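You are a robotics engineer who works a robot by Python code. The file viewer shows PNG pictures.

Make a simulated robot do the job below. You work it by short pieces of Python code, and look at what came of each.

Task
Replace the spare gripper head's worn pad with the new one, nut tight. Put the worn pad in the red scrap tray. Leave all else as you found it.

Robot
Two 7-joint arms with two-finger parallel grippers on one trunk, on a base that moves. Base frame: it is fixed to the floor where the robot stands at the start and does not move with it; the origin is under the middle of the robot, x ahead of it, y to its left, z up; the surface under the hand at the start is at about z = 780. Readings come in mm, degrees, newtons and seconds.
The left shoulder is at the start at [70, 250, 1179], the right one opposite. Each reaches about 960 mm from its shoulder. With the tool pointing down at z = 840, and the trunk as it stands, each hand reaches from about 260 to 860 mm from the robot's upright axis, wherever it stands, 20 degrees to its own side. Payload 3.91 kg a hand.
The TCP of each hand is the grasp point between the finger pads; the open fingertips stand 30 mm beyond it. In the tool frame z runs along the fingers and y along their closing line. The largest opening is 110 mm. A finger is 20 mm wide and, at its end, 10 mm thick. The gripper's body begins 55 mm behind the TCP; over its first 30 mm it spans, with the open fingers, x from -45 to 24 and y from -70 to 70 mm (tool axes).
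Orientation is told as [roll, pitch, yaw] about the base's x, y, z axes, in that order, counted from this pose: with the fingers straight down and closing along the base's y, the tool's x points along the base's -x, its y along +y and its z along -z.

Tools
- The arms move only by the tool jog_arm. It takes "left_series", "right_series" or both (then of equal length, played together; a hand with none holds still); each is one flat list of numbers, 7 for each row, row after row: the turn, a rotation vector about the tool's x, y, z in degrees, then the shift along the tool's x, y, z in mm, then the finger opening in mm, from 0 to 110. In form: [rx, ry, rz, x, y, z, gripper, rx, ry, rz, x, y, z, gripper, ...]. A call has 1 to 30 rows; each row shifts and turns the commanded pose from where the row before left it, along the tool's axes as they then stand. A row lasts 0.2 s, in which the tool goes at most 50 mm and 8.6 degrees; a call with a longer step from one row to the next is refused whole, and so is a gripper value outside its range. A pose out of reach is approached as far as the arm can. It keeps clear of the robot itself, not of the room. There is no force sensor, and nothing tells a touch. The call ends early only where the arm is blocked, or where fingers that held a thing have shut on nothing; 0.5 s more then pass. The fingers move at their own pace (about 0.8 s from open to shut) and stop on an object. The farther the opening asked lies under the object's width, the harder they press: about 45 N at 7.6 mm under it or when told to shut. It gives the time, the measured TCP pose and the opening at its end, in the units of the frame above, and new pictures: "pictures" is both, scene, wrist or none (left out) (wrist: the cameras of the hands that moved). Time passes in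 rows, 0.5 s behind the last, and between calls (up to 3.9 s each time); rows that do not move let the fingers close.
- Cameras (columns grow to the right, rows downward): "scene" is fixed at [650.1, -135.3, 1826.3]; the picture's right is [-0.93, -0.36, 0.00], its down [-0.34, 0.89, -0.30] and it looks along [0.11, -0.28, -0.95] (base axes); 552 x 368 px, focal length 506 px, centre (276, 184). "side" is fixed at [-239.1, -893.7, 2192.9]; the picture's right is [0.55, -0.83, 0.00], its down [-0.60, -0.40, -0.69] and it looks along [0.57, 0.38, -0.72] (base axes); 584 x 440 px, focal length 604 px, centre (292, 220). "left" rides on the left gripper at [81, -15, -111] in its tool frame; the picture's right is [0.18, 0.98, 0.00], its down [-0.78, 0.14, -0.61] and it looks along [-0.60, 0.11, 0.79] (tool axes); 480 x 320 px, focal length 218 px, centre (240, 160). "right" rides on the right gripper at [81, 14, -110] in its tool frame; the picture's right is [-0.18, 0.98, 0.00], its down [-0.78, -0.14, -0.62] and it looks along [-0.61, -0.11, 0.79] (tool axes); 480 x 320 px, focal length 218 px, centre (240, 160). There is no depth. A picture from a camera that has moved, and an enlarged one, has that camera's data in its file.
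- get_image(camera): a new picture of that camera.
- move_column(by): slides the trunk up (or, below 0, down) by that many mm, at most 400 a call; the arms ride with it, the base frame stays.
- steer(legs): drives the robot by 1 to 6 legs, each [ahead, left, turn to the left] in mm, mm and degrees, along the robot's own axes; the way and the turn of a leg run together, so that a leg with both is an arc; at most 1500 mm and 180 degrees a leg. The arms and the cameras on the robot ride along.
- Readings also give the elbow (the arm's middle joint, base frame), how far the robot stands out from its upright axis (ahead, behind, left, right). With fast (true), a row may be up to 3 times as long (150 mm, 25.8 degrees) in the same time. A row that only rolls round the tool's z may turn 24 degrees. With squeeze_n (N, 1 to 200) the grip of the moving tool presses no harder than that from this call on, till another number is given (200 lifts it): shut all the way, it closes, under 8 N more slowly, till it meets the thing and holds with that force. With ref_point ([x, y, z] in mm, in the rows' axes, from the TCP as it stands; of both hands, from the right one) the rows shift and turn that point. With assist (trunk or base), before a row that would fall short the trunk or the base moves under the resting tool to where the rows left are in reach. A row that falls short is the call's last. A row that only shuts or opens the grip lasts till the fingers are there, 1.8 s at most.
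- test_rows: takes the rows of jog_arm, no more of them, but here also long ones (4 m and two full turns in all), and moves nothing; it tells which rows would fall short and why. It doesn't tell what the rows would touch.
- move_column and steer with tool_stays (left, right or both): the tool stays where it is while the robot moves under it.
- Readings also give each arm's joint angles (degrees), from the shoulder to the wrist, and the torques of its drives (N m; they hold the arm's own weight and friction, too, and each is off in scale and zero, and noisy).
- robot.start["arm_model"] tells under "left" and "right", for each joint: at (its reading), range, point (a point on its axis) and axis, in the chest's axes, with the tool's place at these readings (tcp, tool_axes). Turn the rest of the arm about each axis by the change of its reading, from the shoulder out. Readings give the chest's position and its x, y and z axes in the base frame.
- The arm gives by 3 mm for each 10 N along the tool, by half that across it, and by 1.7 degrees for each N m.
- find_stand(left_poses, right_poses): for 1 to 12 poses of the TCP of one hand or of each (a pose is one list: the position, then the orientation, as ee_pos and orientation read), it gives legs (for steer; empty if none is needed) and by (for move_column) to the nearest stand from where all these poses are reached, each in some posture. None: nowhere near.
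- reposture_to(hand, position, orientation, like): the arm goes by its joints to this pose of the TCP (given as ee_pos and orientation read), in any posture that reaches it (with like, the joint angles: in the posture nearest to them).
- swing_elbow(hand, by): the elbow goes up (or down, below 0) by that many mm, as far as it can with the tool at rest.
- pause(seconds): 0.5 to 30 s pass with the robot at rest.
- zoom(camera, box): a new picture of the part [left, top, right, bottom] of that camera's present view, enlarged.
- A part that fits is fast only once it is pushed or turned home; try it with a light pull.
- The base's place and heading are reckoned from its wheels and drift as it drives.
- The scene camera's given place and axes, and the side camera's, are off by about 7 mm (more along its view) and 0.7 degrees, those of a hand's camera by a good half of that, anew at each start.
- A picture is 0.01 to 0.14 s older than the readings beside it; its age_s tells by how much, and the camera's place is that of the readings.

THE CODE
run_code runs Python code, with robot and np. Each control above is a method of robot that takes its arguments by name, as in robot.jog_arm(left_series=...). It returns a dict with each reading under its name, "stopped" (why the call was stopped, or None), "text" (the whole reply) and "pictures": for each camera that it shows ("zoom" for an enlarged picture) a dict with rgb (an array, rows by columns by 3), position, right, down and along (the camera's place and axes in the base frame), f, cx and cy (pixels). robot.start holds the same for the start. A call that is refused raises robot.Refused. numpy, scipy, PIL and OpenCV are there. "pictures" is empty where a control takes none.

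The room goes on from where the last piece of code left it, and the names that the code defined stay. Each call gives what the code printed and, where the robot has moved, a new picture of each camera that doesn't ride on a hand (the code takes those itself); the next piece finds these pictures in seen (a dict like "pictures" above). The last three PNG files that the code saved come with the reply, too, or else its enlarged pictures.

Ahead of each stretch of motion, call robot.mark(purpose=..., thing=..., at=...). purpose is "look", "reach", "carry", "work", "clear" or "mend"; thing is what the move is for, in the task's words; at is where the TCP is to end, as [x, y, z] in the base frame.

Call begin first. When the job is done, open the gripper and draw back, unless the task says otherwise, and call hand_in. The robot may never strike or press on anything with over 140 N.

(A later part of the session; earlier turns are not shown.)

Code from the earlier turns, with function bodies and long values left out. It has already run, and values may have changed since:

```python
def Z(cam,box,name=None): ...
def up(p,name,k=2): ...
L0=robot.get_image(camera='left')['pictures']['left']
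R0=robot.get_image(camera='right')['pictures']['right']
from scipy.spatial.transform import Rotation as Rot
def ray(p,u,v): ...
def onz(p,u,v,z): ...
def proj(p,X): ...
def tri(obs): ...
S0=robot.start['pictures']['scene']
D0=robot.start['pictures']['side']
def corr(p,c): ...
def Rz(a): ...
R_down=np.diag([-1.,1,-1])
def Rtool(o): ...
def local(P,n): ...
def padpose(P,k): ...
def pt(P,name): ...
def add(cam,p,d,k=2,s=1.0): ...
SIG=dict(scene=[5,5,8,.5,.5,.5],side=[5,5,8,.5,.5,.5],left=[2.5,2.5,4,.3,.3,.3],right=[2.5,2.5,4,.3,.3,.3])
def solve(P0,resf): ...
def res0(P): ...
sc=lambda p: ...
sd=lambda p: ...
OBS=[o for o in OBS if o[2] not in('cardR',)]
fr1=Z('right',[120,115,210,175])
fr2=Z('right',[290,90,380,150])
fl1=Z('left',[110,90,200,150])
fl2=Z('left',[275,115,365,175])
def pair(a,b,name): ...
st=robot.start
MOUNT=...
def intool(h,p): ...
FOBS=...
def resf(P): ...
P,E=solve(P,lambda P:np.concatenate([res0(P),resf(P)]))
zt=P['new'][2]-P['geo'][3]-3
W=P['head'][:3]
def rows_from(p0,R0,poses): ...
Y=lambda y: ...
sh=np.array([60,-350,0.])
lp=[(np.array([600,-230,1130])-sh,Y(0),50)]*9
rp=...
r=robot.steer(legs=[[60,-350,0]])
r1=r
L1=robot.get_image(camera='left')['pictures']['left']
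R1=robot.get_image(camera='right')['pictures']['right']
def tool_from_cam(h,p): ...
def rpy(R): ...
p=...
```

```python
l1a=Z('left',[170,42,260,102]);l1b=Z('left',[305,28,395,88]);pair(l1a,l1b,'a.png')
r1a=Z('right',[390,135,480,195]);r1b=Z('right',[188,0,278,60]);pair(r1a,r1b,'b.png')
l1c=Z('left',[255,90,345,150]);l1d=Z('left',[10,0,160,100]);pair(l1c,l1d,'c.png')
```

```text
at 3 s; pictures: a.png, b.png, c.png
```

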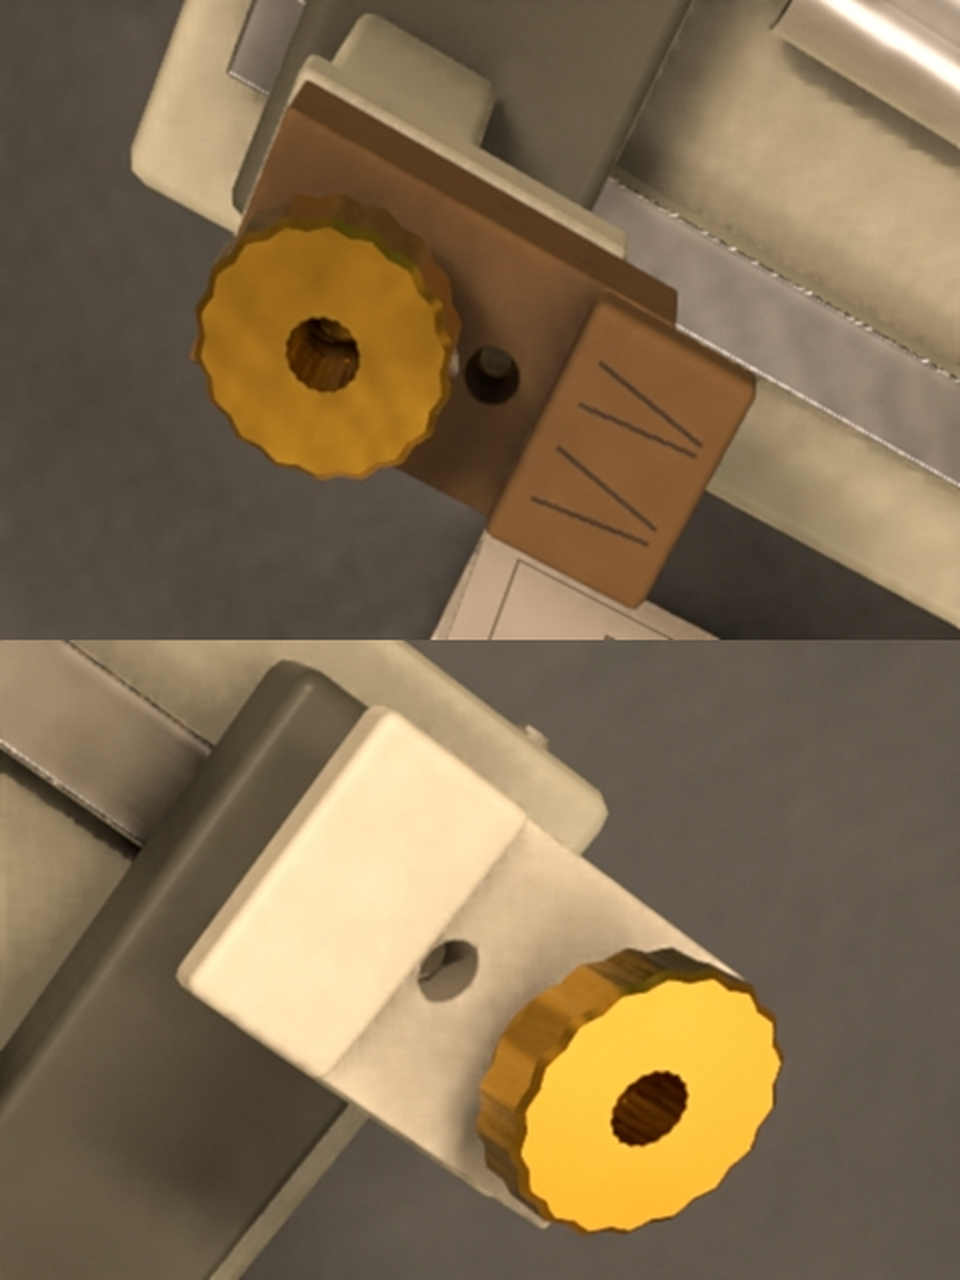

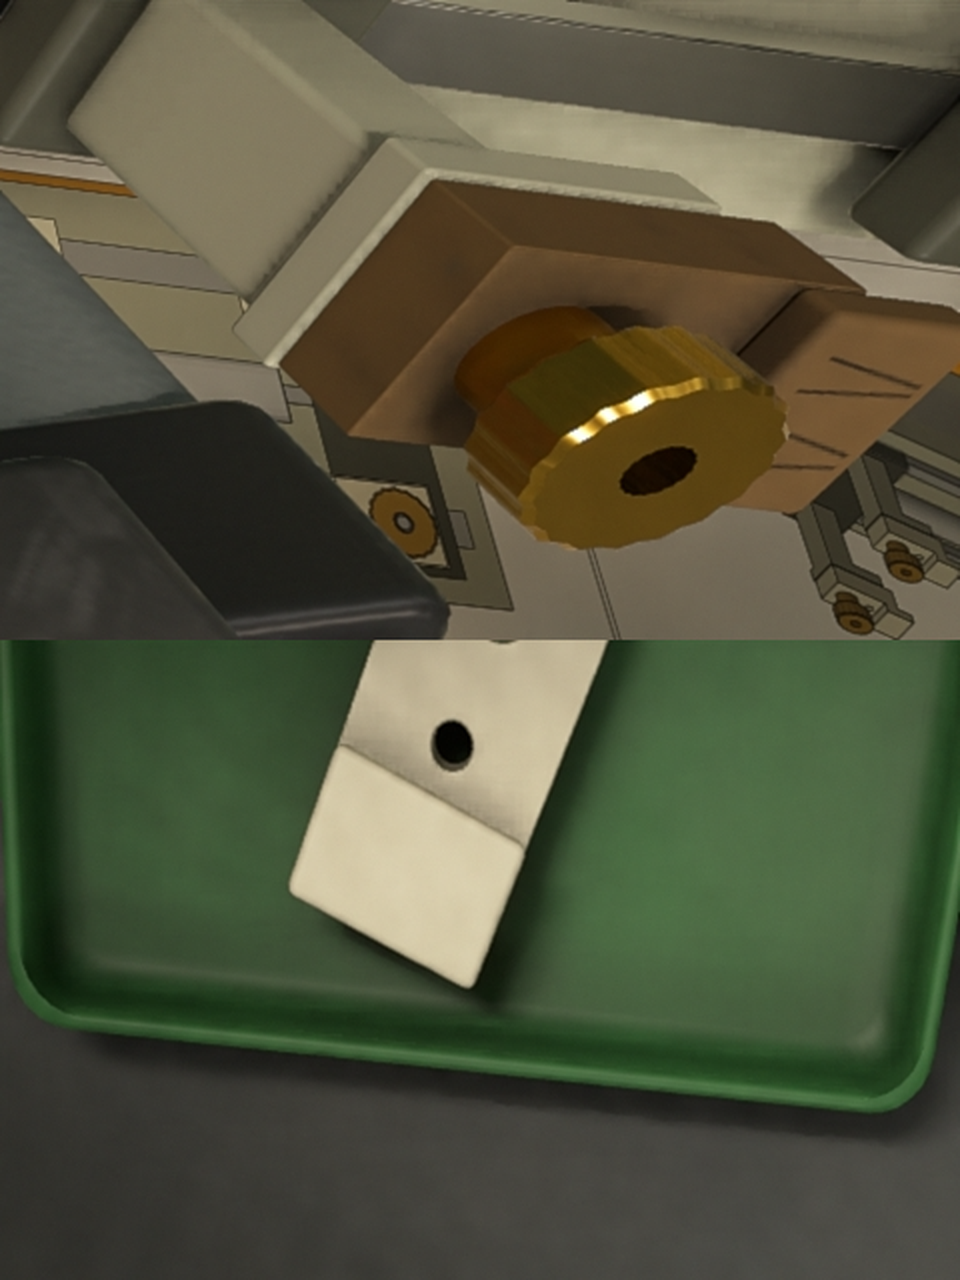

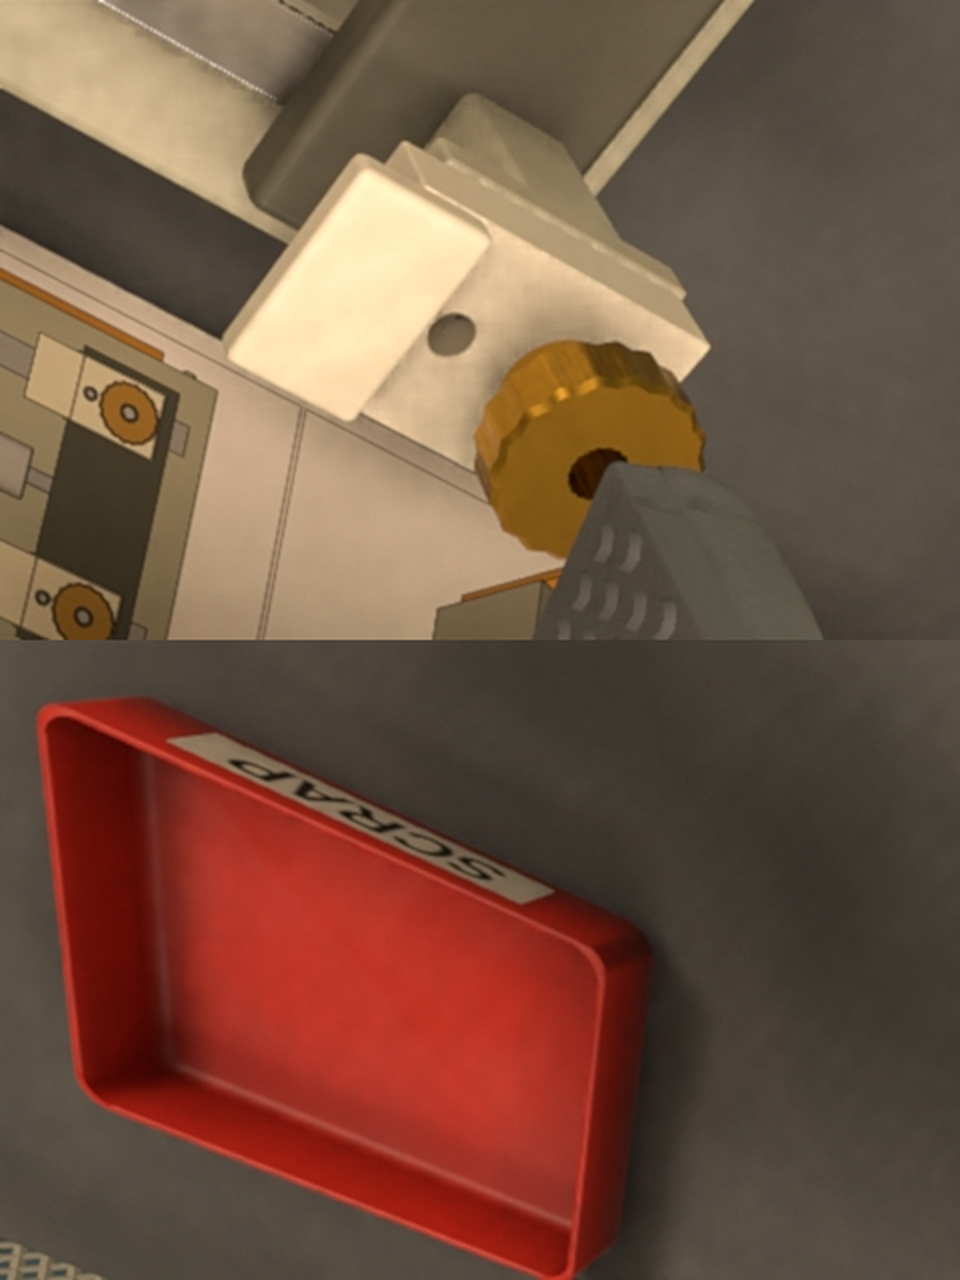

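```python
VIEW={}
def avgpose(h,p,r):
    T,R=tool_from_cam(h,p);T2=np.array(r[h+'_ee_pos']);R2=Rtool(r[h+'_orientation'])
    return (T+T2)/2,Rot.from_matrix([R,R2]).mean().as_matrix()
def newview(v,h,p,r,epoch=1):
    T,R=avgpose(h,p,r);VIEW[v]=(h,T,R,epoch);P['v_'+v]=np.zeros(6)
def drift(P,q):
    D=Rz(P['drift'][2]);q=dict(q);c=np.array([30,-170,0.])
    q['position']=D@(q['position']-c)+c+[*P['drift'][:2],0]
    for k in('right','down','along'):q[k]=D@q[k]
    return q
def viewtool(P,v):
    h,T,R,ep=VIEW[v];e=P['v_'+v];return T+e[:3],Rot.from_rotvec(np.radians(e[3:])).as_matrix()@R
def handcam(P,h,p,T,R):
    q=corr(intool(h,p),P[h]);q['position']=T+R@q['position']
    for k in('right','down','along'):q[k]=R@q[k]
    return q
def cam(P,v,p):
    if v in('scene','side'): return drift(P,corr(p,P[v]))
    h,_,_,ep=VIEW[v];q=handcam(P,h,p,*viewtool(P,v))
    return drift(P,q) if ep==0 else q
newview('left0','left',L0,st,0);newview('right0','right',R0,st,0);newview('left1','left',L1,r1);newview('right1','right',R1,r1)
OBS=[((c+'0' if c in('left','right') else c),p,n,uv,s) for c,p,n,uv,s in OBS]
P['drift']=np.zeros(3)
add('left1',l1a,{'W.nut':(323,355),'W.small':(492,376),'W.htp':(290,106),'W.hbp':(306,80),'W.fbp':(677,291),'W.ftp':(677,326),'W.htm':(189,356)})
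add('left1',l1b,{'NL.nut':(650,468),'NL.small':(448,331),'NL.htp':(545,588)})
add('left1',l1c,{'FL.small':(452,335),'FL.htm':(711,347),'FL.fbm':(406,141)})
add('right1',r1a,{'W.nut':(658,471),'W.htp':(514,246),'W.htm':(344,436),'W.hbp':(432,180),'W.hbm':(277,365),'W.fbp':(774,223),'W.ftp':(866,291)})
add('right1',r1b,{'new.small':(452,105)})
def resall(P):
    cache={};r=[]
    for c,p,n,uv,s in OBS:
        k=(c,id(p))
        if k not in cache: cache[k]=cam(P,c,p)
        r.append((proj(cache[k],pt(P,n))-uv)/s)
    r+=[P[c]/SIG[c] for c in SIG]+[P['drift']/[6,6,.5]]
    r+=[P['v_'+v]/[.5,.5,.5,.06,.06,.06] for v in VIEW]
    r.append(resf(P));return np.concatenate(r)
def fit(show=('left','right','head','ab','new','geo','drift','fing')):
    global P,E
    P,E=solve(P,resall)
    for k in show: print(k,P[k],'+-',E[k])
    for c,p,n,uv,s in OBS:
        e=proj(cam(P,c,p),pt(P,n))-uv
        if abs(e).max()>1.6*s: print(c,n,e)
fit()
print(pt(P,'W.nut'))
```

```text
left [ 0.96 -0.88 -4.01  0.06  0.14  0.28] +- [0.43 0.54 1.35 0.15 0.13 0.08]
right [-1.33 -0.34  3.52  0.31  0.08  0.33] +- [0.35 0.54 1.31 0.16 0.11 0.08]
head [ 632.65 -497.24 1018.12   71.07] +- [1.01 0.58 1.53 0.11]
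ab [104.12 180.43] +- [0.3  0.51]
new [ 383.29 -755.    798.15  -35.96] +- [1.13 0.79 2.21 0.29]
geo [16.84 14.99 37.75 15.26 20.04 23.45] +- [0.07 0.12 0.16 0.17 0.15 0.19]
drift [-1.8   7.36 -0.07] +- [0.92 1.27 0.09]
fing [ 9.51  0.22 29.8 ] +- [0.11 0.44 0.39]
scene NL.htp [ 0.9  -1.69]
[ 632.65 -497.24 1041.57]
at 3 s; pictures: none, as the robot has not moved
```

```python
CMD={'left':[np.array([625.1,-450.0,1211.2]),Rtool([0.12,0.06,-0.05]),-0.05,110.],
     'right':[np.array([456.5,-761.0,1154.8]),Rtool([0.12,0.07,0]),0.,110.]}
LAST={}
def prof(n,ramp=2.0):
    t=np.arange(n)+.5;v=np.minimum(1,np.minimum(t,n-t)/ramp);return np.cumsum(v)/v.sum()
def line(p0,y0,g0,p1,y1,g1,vmax=36,wmax=8.3,nmin=2,ramp=2.0):
    p0=np.array(p0,float);p1=np.array(p1,float);n=nmin
    while True:
        s=prof(n,ramp);m=np.diff(np.r_[0,s]).max()
        if m*np.linalg.norm(p1-p0)<=vmax and m*abs(y1-y0)<=wmax:break
        n+=1
    return [(p0+(p1-p0)*k,y0+(y1-y0)*k,g0+(g1-g0)*k) for k in s]
def to(h,p=None,y=None,g=None,**k):
    p0,_,y0,g0=CMD[h]
    return line(p0,y0,g0,p0 if p is None else p,y0 if y is None else y,g0 if g is None else g,**k)
TILT={'left':np.eye(3),'right':np.eye(3)}
def show(r,hs=('left','right')):
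    print('t',r['time'],'stopped',r['stopped'])
    for h in hs: print(h,r[h+'_ee_pos'],r[h+'_orientation'],'gap',r[h+'_finger_gap'],'cmd',CMD[h][0],round(CMD[h][2],1),'\n   q',r[h+'_joint angles'],'tau',r[h+'_joint torques'])
def play(left=None,right=None,test=False,**kw):
    a={};d={h:w for h,w in(('left',left),('right',right)) if w}
    n=max(len(w) for w in d.values())
    for h in d:
        d[h]=d[h]+[d[h][-1]]*(n-len(d[h]))
        a[h+'_series']=rows_from(CMD[h][0],CMD[h][1],[(p,TILT[h]@Y(y),g) for p,y,g in d[h]])
    if test: return print(n,robot.test_rows(**a)['text'])
    r=robot.jog_arm(**a,**kw)
    for h,w in d.items(): CMD[h]=[np.array(w[-1][0],float),TILT[h]@Y(w[-1][1]),w[-1][1],w[-1][2]]
    LAST['r']=r;show(r,d);return r
robot.mark(purpose='reach',thing="the worn pad's nut",at=[632.7,-497.2,1058])
r2=play(left=to('left',[632.7,-497.2,1084],-58,46))
L2=robot.get_image(camera='left')['pictures']['left'];up(L2,'a.png')
newview('left2','left',L2,r2);print(VIEW['left2'][1],rpy(VIEW['left2'][2]))
def zat(v,X,w=90,base=None):
    h=VIEW[v][0] if v in VIEW else v
    b={'left':L0,'right':R0,'scene':S0,'side':D0}[h]
    u,vv=proj(cam(P,v,b),X);hh=w*b['rgb'].shape[0]/b['rgb'].shape[1]
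    u=min(max(u,w/2),b['rgb'].shape[1]-w/2);vv=min(max(vv,hh/2),b['rgb'].shape[0]-hh/2)
    return Z(h,[float(u-w/2),float(vv-hh/2),float(u+w/2),float(vv+hh/2)])
l2a=zat('left2',pt(P,'W.nut')+[3,10,-10],120);up(l2a,'b.png')
for n in('W.nut','W.small','W.htp','W.hbp','W.fbp'):print(n,proj(cam(P,'left2',l2a),pt(P,n))*2)
```

```text
t 6.4 stopped None
left [631.7, -495.8, 1086.4] [0.1, 0.1, -58.2] gap 45.4 cmd [ 632.7 -497.2 1084. ] -58.0 
   q [98.7, -4.0, -86.4, 71.7, -83.1, 95.4, -161.8] tau [25.95, 3.66, 8.09, -2.86, 0.26, -0.12, -0.1]
[ 631.62 -495.61 1085.64] [  0.18   0.08 -58.23]
W.nut [394.99 413.54]
W.small [554.72 228.21]
W.htp [200.56 249.87]
W.hbp [211.96 195.36]
W.fbp [622.56 -35.1 ]
at 6 s; pictures: scene, side, a.png, b.png
```

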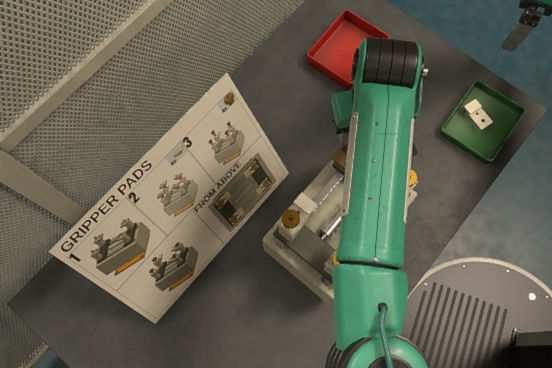

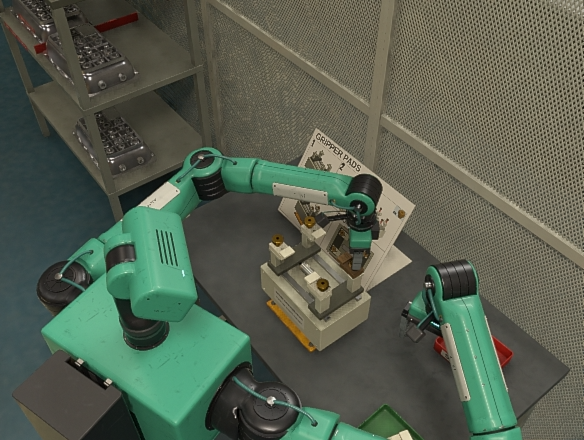

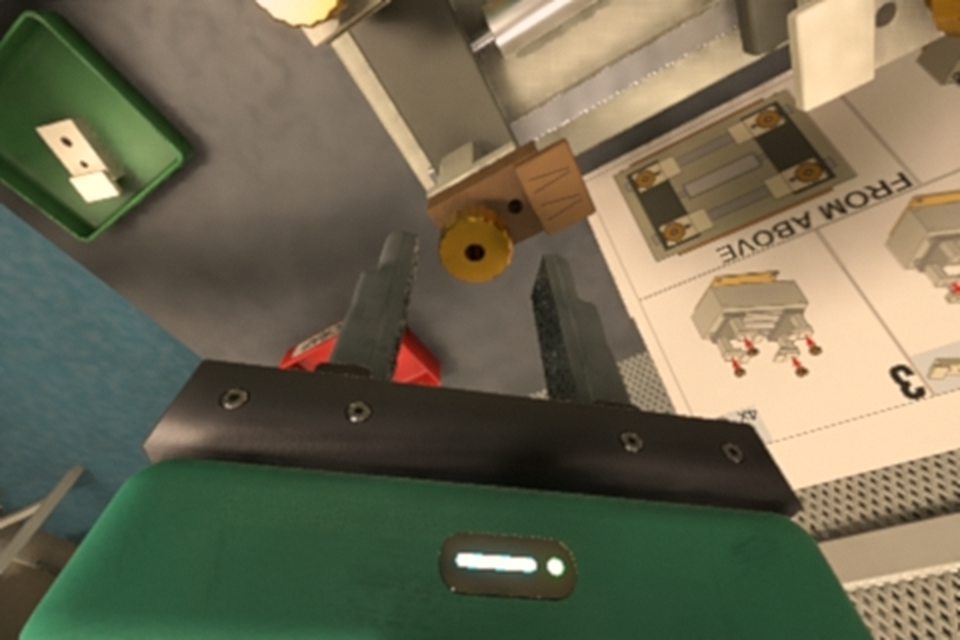

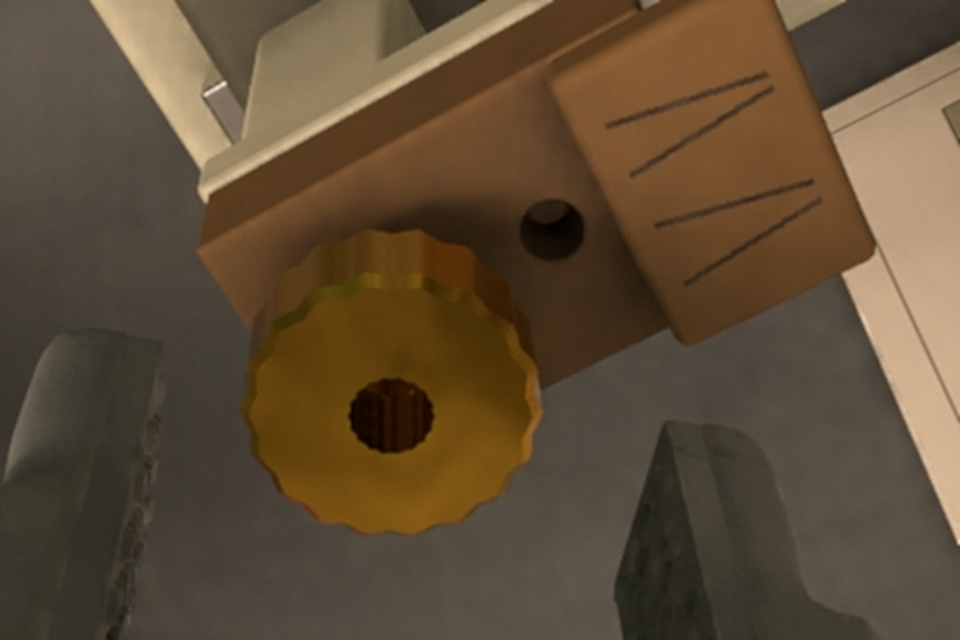

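```python
add('left2',l2a,{'W.nut':(391,415),'W.small':(552,230),'W.htp':(197,250),'W.hbp':(209,196)})
FOBS+=[('left',l2a,1,-1,22.8,(163,342)),('left',l2a,1,1,22.8,(666,420)),('left',l2a,-1,1,22.8,(613,595))]
fit()
l2b=zat('left2',pt(P,'new.small'),90);l2c=zat('left2',pt(P,'FL.small'),90);pair(l2b,l2c,'a.png')
d2=zat('side',pt(P,'W.nut')+[0,0,20],96);up(d2,'b.png')
r2a=Z('right',[390,135,480,195]);up(r2a,'c.png')
T,R=viewtool(P,'left2');print(T,rpy(R),R.T@(pt(P,'W.nut')-T))
```

```text
left [ 0.89 -0.86 -4.94  0.05  0.16  0.26] +- [0.37 0.46 0.84 0.13 0.12 0.08]
right [-1.35 -0.24  2.53  0.3   0.08  0.32] +- [0.34 0.51 0.78 0.15 0.1  0.08]
head [ 632.05 -497.22 1019.04   71.08] +- [0.53 0.41 0.93 0.1 ]
ab [104.08 180.37] +- [0.26 0.44]
new [ 382.8  -754.93  799.14  -35.95] +- [0.92 0.77 1.59 0.28]
geo [16.83 14.97 37.74 15.26 20.05 23.45] +- [0.07 0.11 0.15 0.17 0.14 0.18]
drift [-1.86  7.27 -0.07] +- [0.88 1.1  0.09]
fing [ 9.6   0.57 29.82] +- [0.09 0.23 0.39]
scene NL.htp [ 0.9  -1.72]
[ 631.65 -495.69 1085.63] [  0.18   0.08 -58.22] [-1.57 -0.6  43.14]
at 6 s; pictures: a.png, b.png, c.png
```

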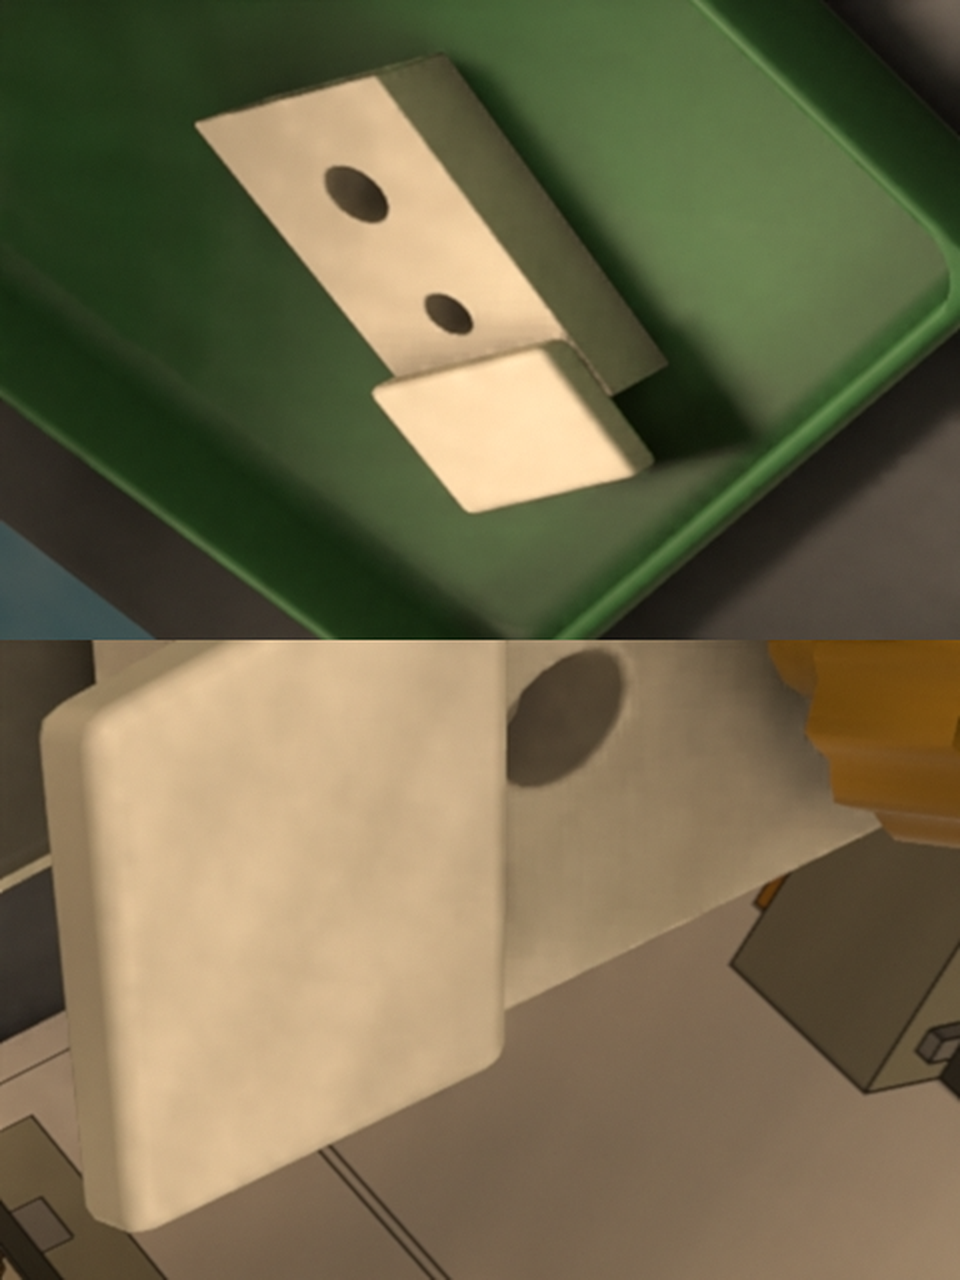

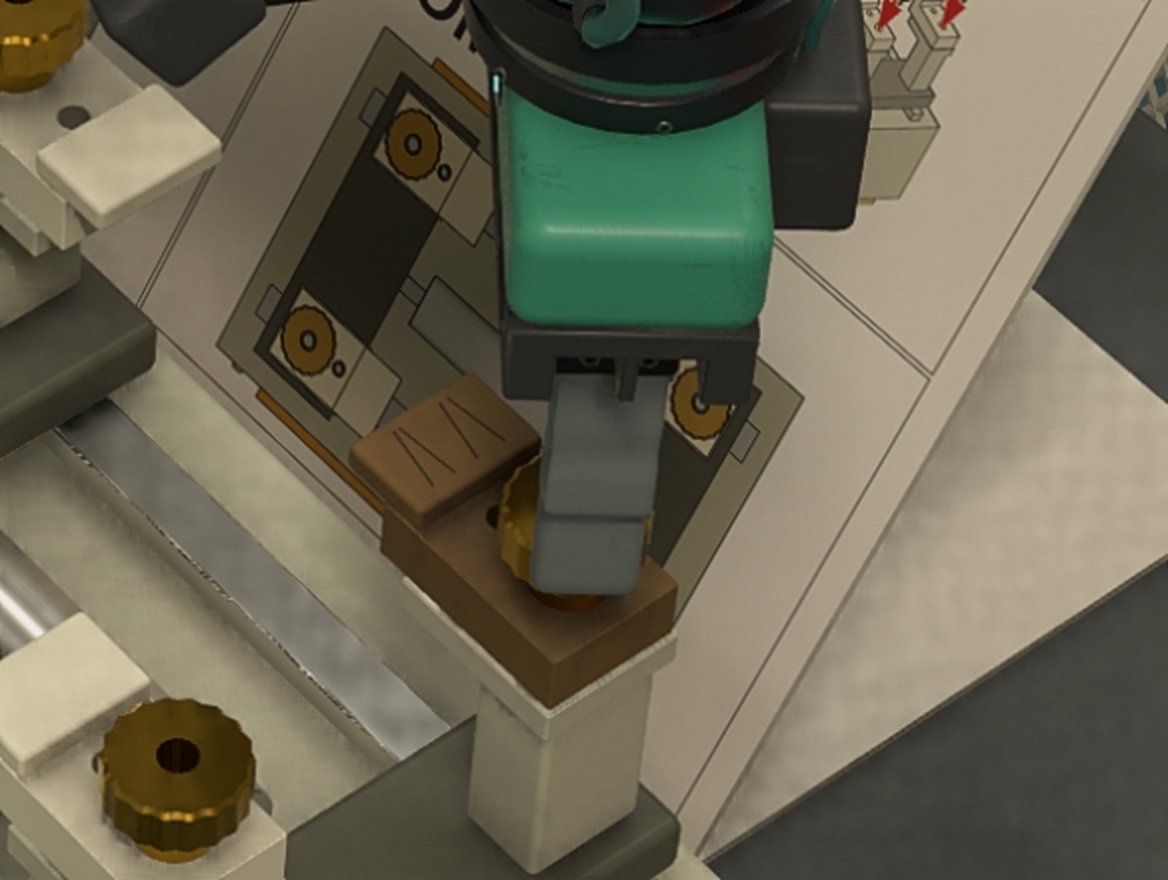

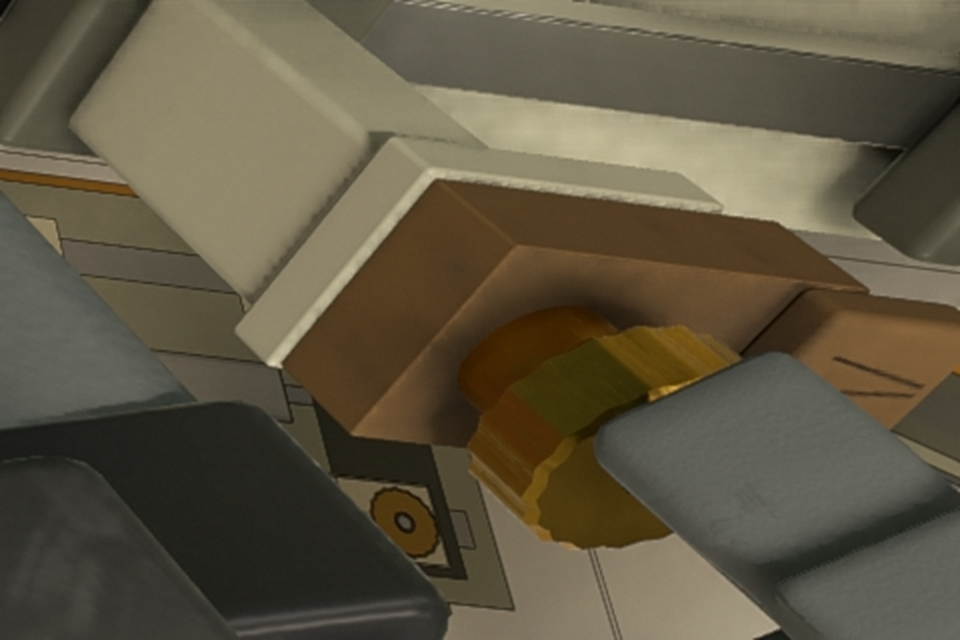

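```python
add('left2',l2b,{'new.big':(356,194),'new.small':(449,313),'new.htm':(194,124),'new.htp':(376,76),'new.hbp':(445,55),'new.fbp':(668,363),'new.ftp':(611,396)})
fit(('left','head','new'))
r3=play(left=to('left',[632.8,-498.0,1058.5],vmax=12))
l3a=Z('left',[180,100,300,180]);up(l3a,'a.png')
newview('left3','left',l3a,r3);T,R=viewtool(P,'left3');print(T,rpy(R),R.T@(pt(P,'W.nut')-T))
for n in('W.nut','W.small','W.htp','W.hbp','W.fbp'):print(n,proj(cam(P,'left3',l3a),pt(P,n))*2)
ct=lambda h,p:corr(intool(h,p),P[h])
print('axis at 17',proj(ct('left',l3a),[0,0,17])*2)
r3a=Z('right',[390,135,480,195]);up(r3a,'b.png')
```

```text
left [ 0.77 -1.01 -5.03  0.    0.2   0.26] +- [0.3  0.41 0.83 0.11 0.09 0.07]
head [ 632.11 -497.19 1019.07   71.08] +- [0.52 0.4  0.91 0.1 ]
new [ 382.54 -754.72  799.04  -36.01] +- [0.83 0.73 1.42 0.22]
side W.htm [ 1.62 -0.7 ]
scene NL.htp [ 0.97 -1.78]
scene NL.htm [ 1.65 -1.05]
t 7.6 stopped None
left [631.9, -496.9, 1060.4] [0.1, 0.1, -58.2] gap 45.4 cmd [ 632.8 -498.  1058.5] -58.0 
   q [96.7, -3.9, -87.8, 72.6, -84.4, 93.7, -161.4] tau [25.16, 3.76, 7.71, -3.3, 0.11, -0.23, -0.04]
[ 632.88 -497.2  1059.74] [  0.18   0.08 -58.21] [ 0.38 -0.7  17.24]
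W.nut [461.65 333.52]
W.small [642.11 115.12]
W.htp [242.86 138.32]
W.hbp [257.33  70.8 ]
W.fbp [ 719.31 -181.71]
axis at 17 [468.65 339.66]
at 8 s; pictures: scene, side, a.png, b.png
```

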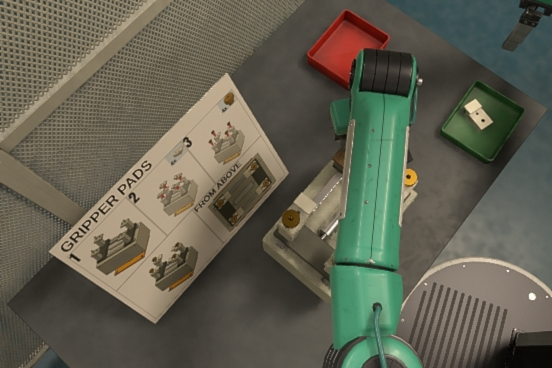

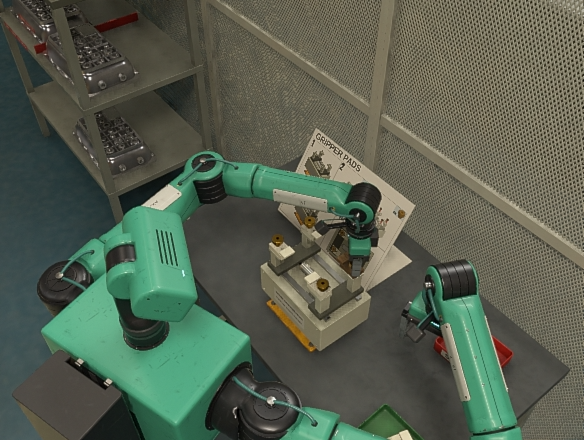

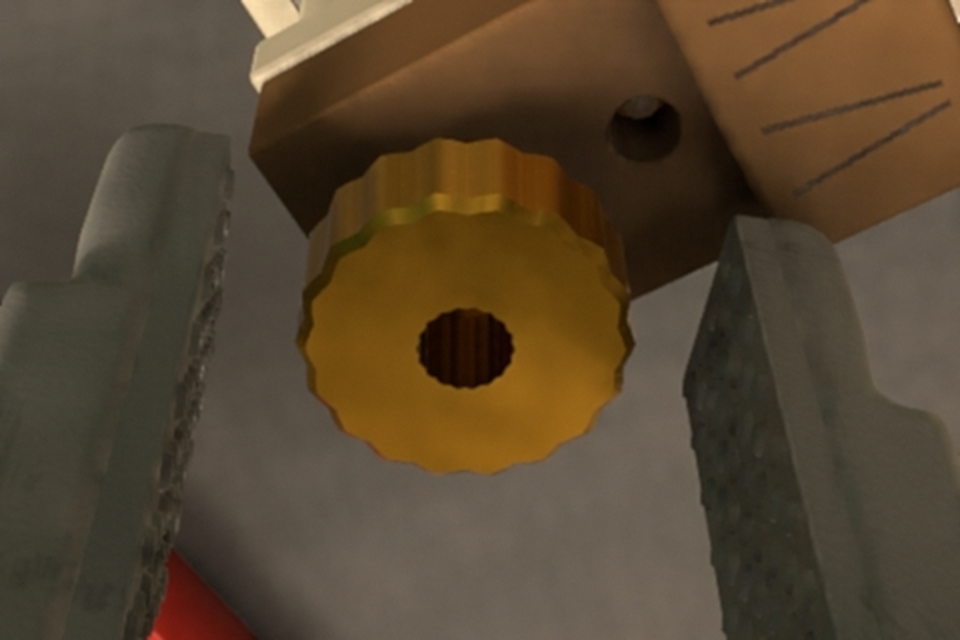

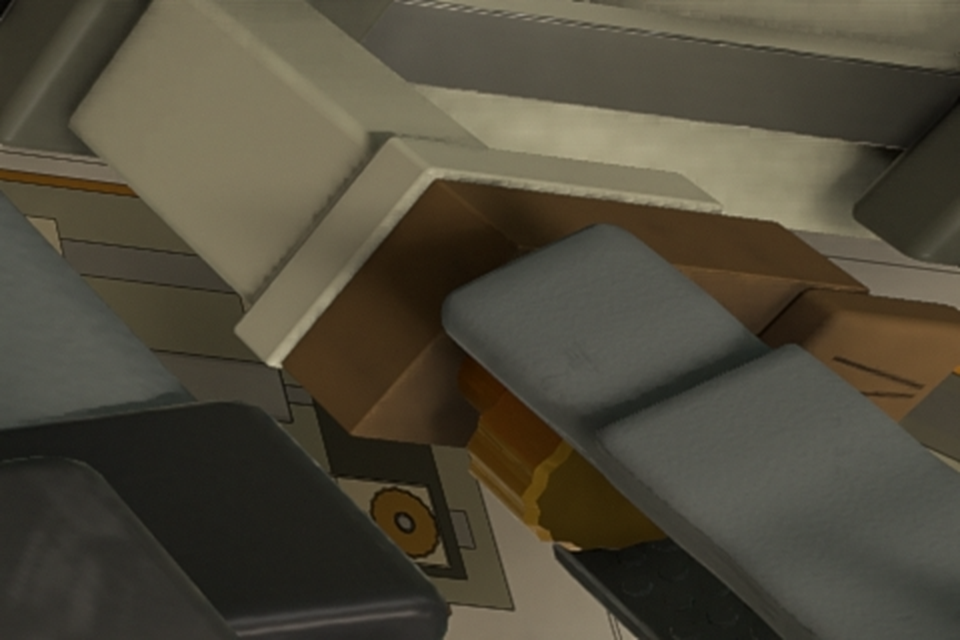

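```python
add('left3',l3a,{'W.nut':(466,348),'W.small':(644,128),'W.htp':(248,153),'W.hbp':(261,85)})
def roll(h,dy,dz=0,wmax=23.5,g=None):
    p,_,y,g0=CMD[h];g=g0 if g is None else g
    return line(p,y,g,p+[0,0,dz],y+dy,g,wmax=wmax,ramp=1.5)
def grip(h,g,n=1):
    p,_,y,_=CMD[h];return [(p,y,g)]*n
robot.mark(purpose='work',thing="the worn pad's nut",at=[632.8,-498,1059])
r4=play(left=grip('left',0))
l4a=Z('left',[180,100,300,180])
r5=play(left=roll('left',128))
l5a=Z('left',[180,100,300,180]);pair(l4a,l5a,'a.png')
r5a=Z('right',[390,135,480,195]);up(r5a,'b.png')
for p,r in((l4a,r4),(l5a,r5)):
    T,R=avgpose('left',p,r);print(T,rpy(R))
```

```text
t 8.1 stopped None
left [631.8, -497.3, 1060.3] [0.1, 0.2, -58.2] gap 28.6 cmd [ 632.8 -498.  1058.5] -58.0 
   q [96.7, -4.0, -87.8, 72.4, -84.4, 93.7, -161.5] tau [26.08, 3.31, 8.21, -3.31, 0.18, -0.2, -0.04]
t 9.9 stopped None
left [630.7, -498.0, 1059.3] [0.2, 0.0, 69.9] gap 28.4 cmd [ 632.8 -498.  1058.5] 70.0 
   q [99.3, -3.8, -91.2, 72.4, -80.7, 90.9, -33.7] tau [26.16, 5.4, 6.94, -4.83, -0.03, 0.32, -0.07]
[ 632.77 -497.6  1059.63] [  0.16   0.17 -58.21]
[ 631.49 -497.4  1059.5 ] [ 0.17  0.01 69.97]
at 10 s; pictures: scene, side, a.png, b.png
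```

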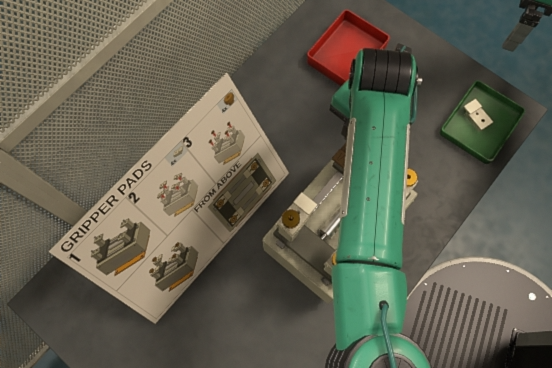

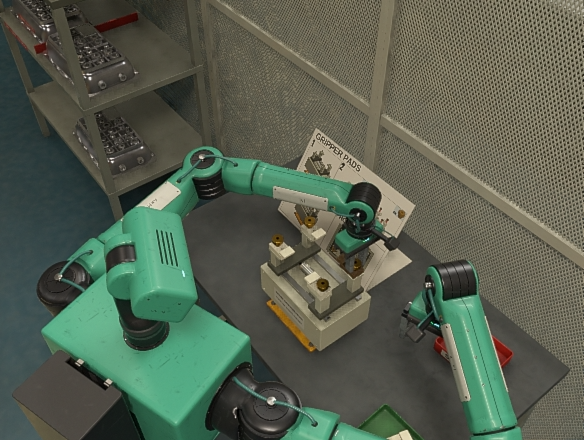

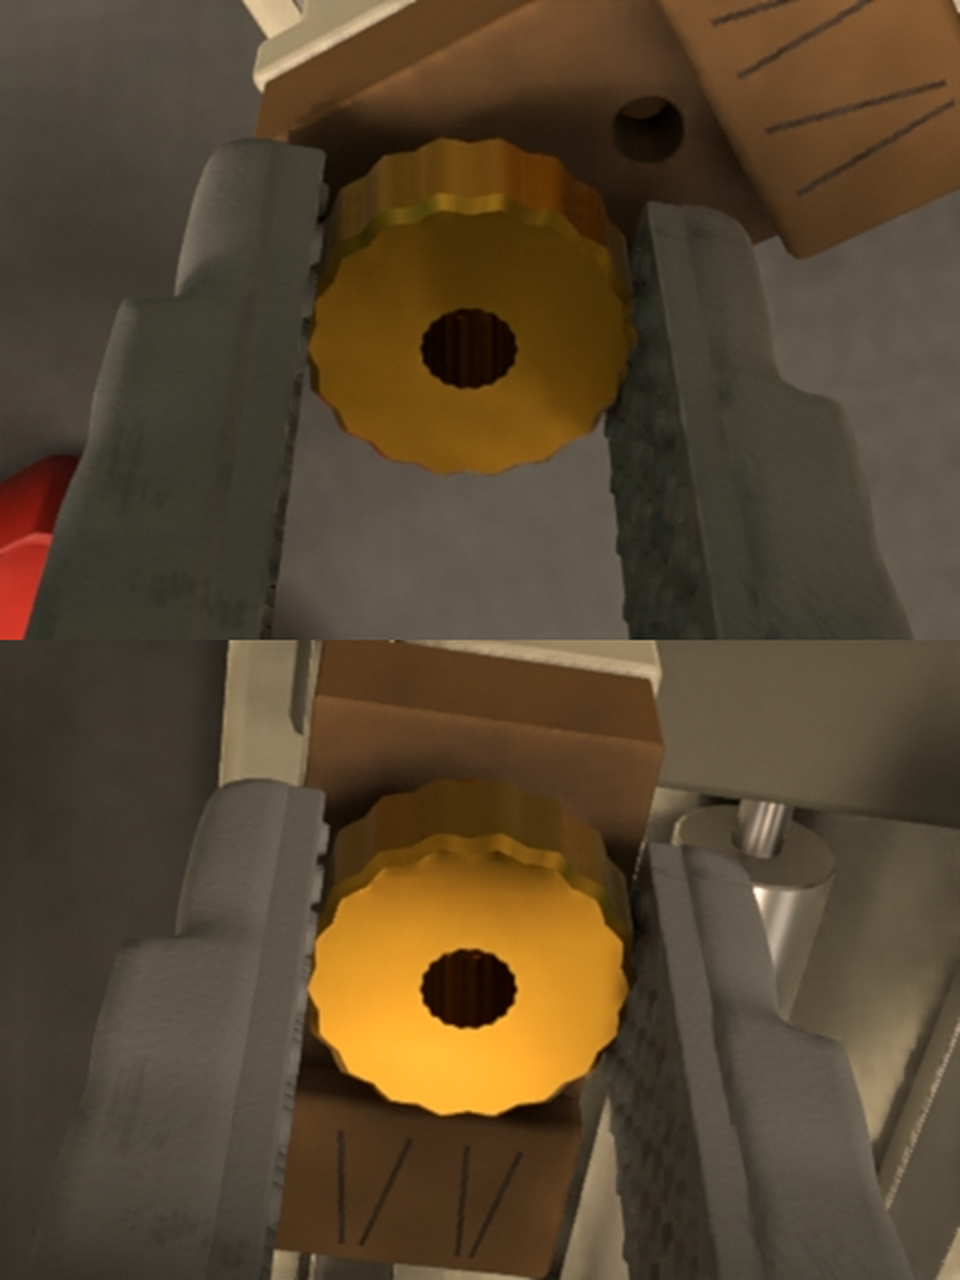

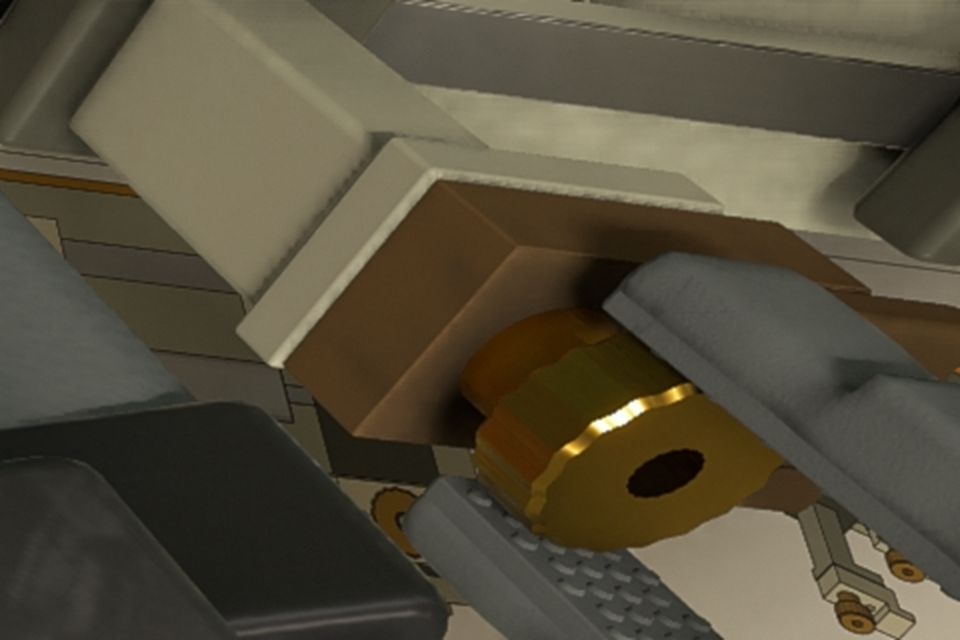

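```python
def roll(h,dy,d=(0,0,0),g=None):
    # shifts go into the slow first and last rows; the rows between only roll
    p,_,y,g0=CMD[h];g=g0 if g is None else g;d=np.array(d,float);s=np.sign(dy)
    n=int(np.ceil((abs(dy)-16)/23.5))
    w=[(p+d/2,y+8*s,g)]+[(p+d/2,y+8*s+(dy-16*s)*(i+1)/n,g) for i in range(n)]+[(p+d,y+dy,g)]
    return w
r6=play(left=roll('left',200,(-.5,.6,4)))
l6a=Z('left',[180,100,300,180]);r6a=Z('right',[390,135,480,195]);pair(l6a,r6a,'a.png')
T,R=avgpose('left',l6a,r6);print(T,rpy(R))
d6=Z('side',[305,230,401,302]);up(d6,'b.png')
```

```text
t 12.2 stopped None
left [631.7, -499.0, 1058.9] [0.1, -0.1, -89.9] gap 28.4 cmd [ 632.3 -497.4 1062.5] 270.0 
   q [109.2, -5.1, -104.7, 72.7, -66.9, 80.7, 163.6] tau [29.22, 7.54, 9.74, -5.77, 0.34, 0.09, -0.03]
[ 632.39 -498.52 1060.24] [  0.13  -0.07 -89.9 ]
at 12 s; pictures: scene, side, a.png, b.png
```

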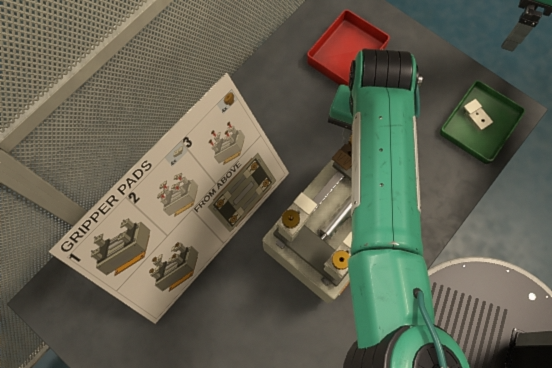

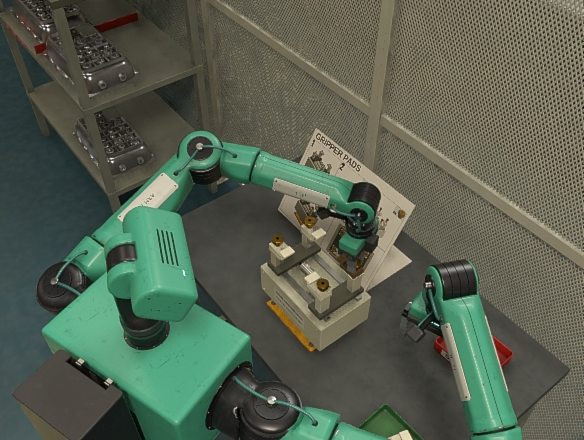

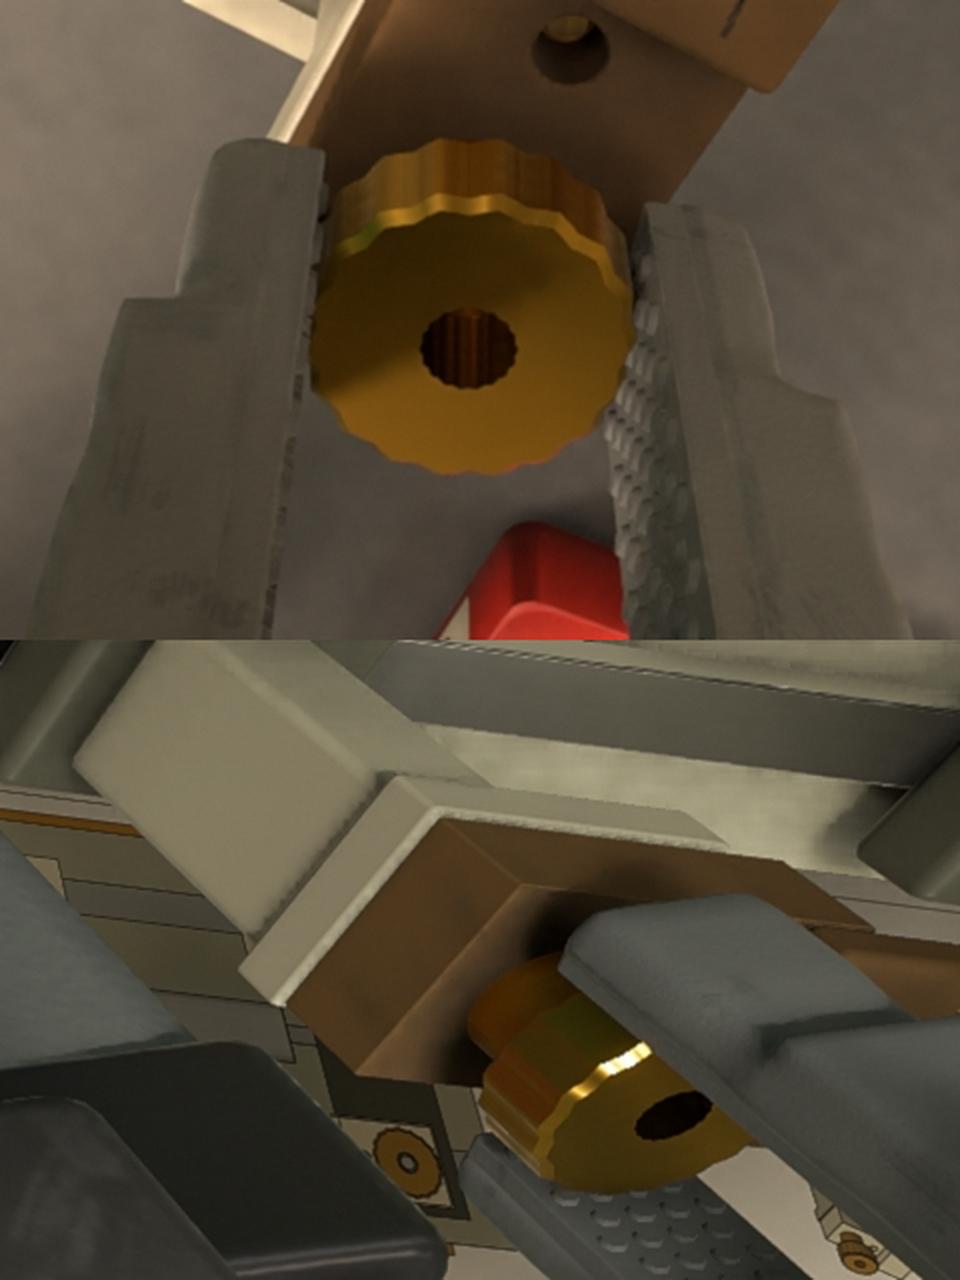

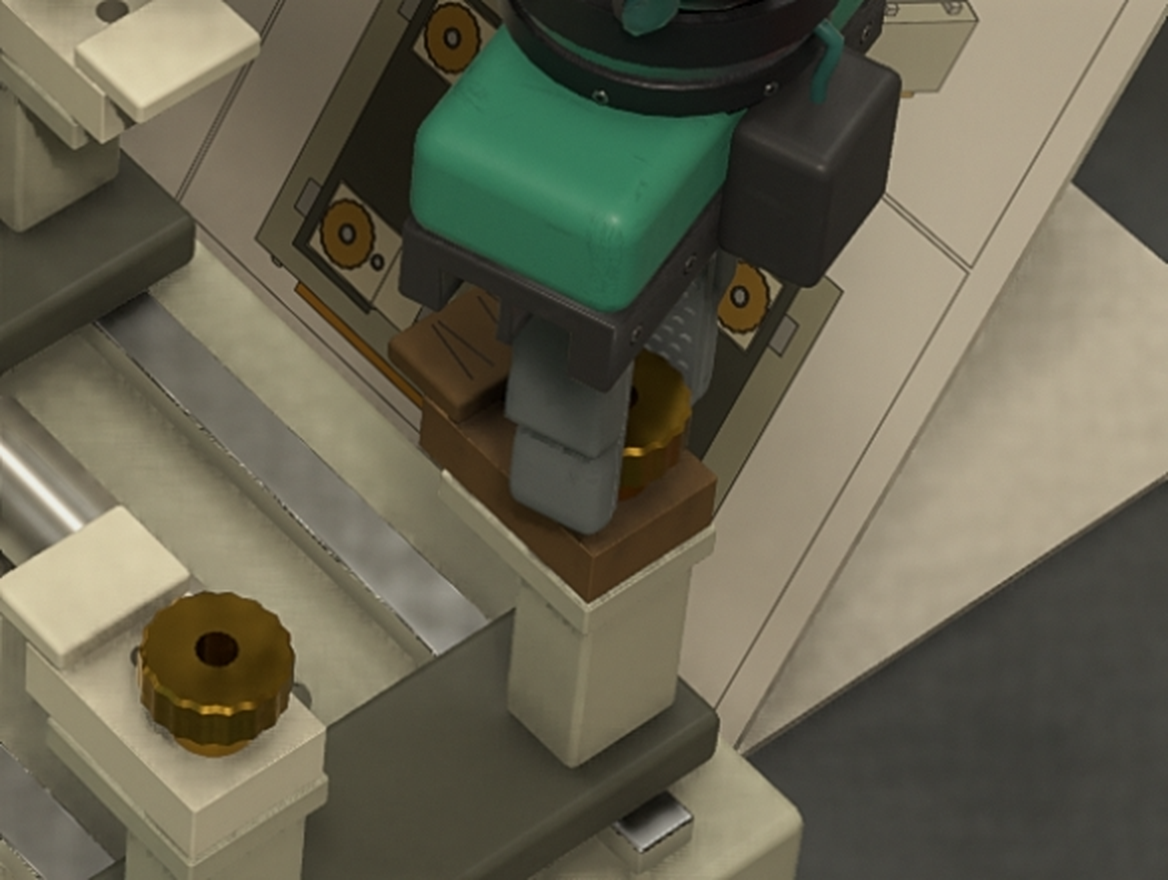

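```python
def seq(h,*fs):
    keep=CMD[h];w=[]
    for f in fs:
        x=f();w+=x;CMD[h]=[np.array(x[-1][0],float),TILT[h]@Y(x[-1][1]),x[-1][1],x[-1][2]]
    CMD[h]=keep;return w
w=seq('left',lambda:grip('left',42),lambda:roll('left',-326,(0,0,-2.3)))
play(left=w,test=True)
r7=play(left=w)
l7a=Z('left',[180,100,300,180]);r7a=Z('right',[390,135,480,195]);pair(l7a,r7a,'a.png')
T,R=avgpose('left',l7a,r7);print(T,rpy(R))
```

```text
17 every row is in reach
t 16.3 stopped None
left [633.0, -497.7, 1060.7] [0.0, 0.0, -56.1] gap 42.5 cmd [ 632.3 -497.4 1060.2] -56.0 
   q [96.3, -3.7, -87.3, 72.7, -84.8, 93.9, -159.2] tau [25.69, 3.27, 7.97, -3.0, 0.17, -0.07, -0.1]
[ 632.38 -497.14 1061.54] [  0.07  -0.01 -56.12]
at 16 s; pictures: scene, side, a.png
```

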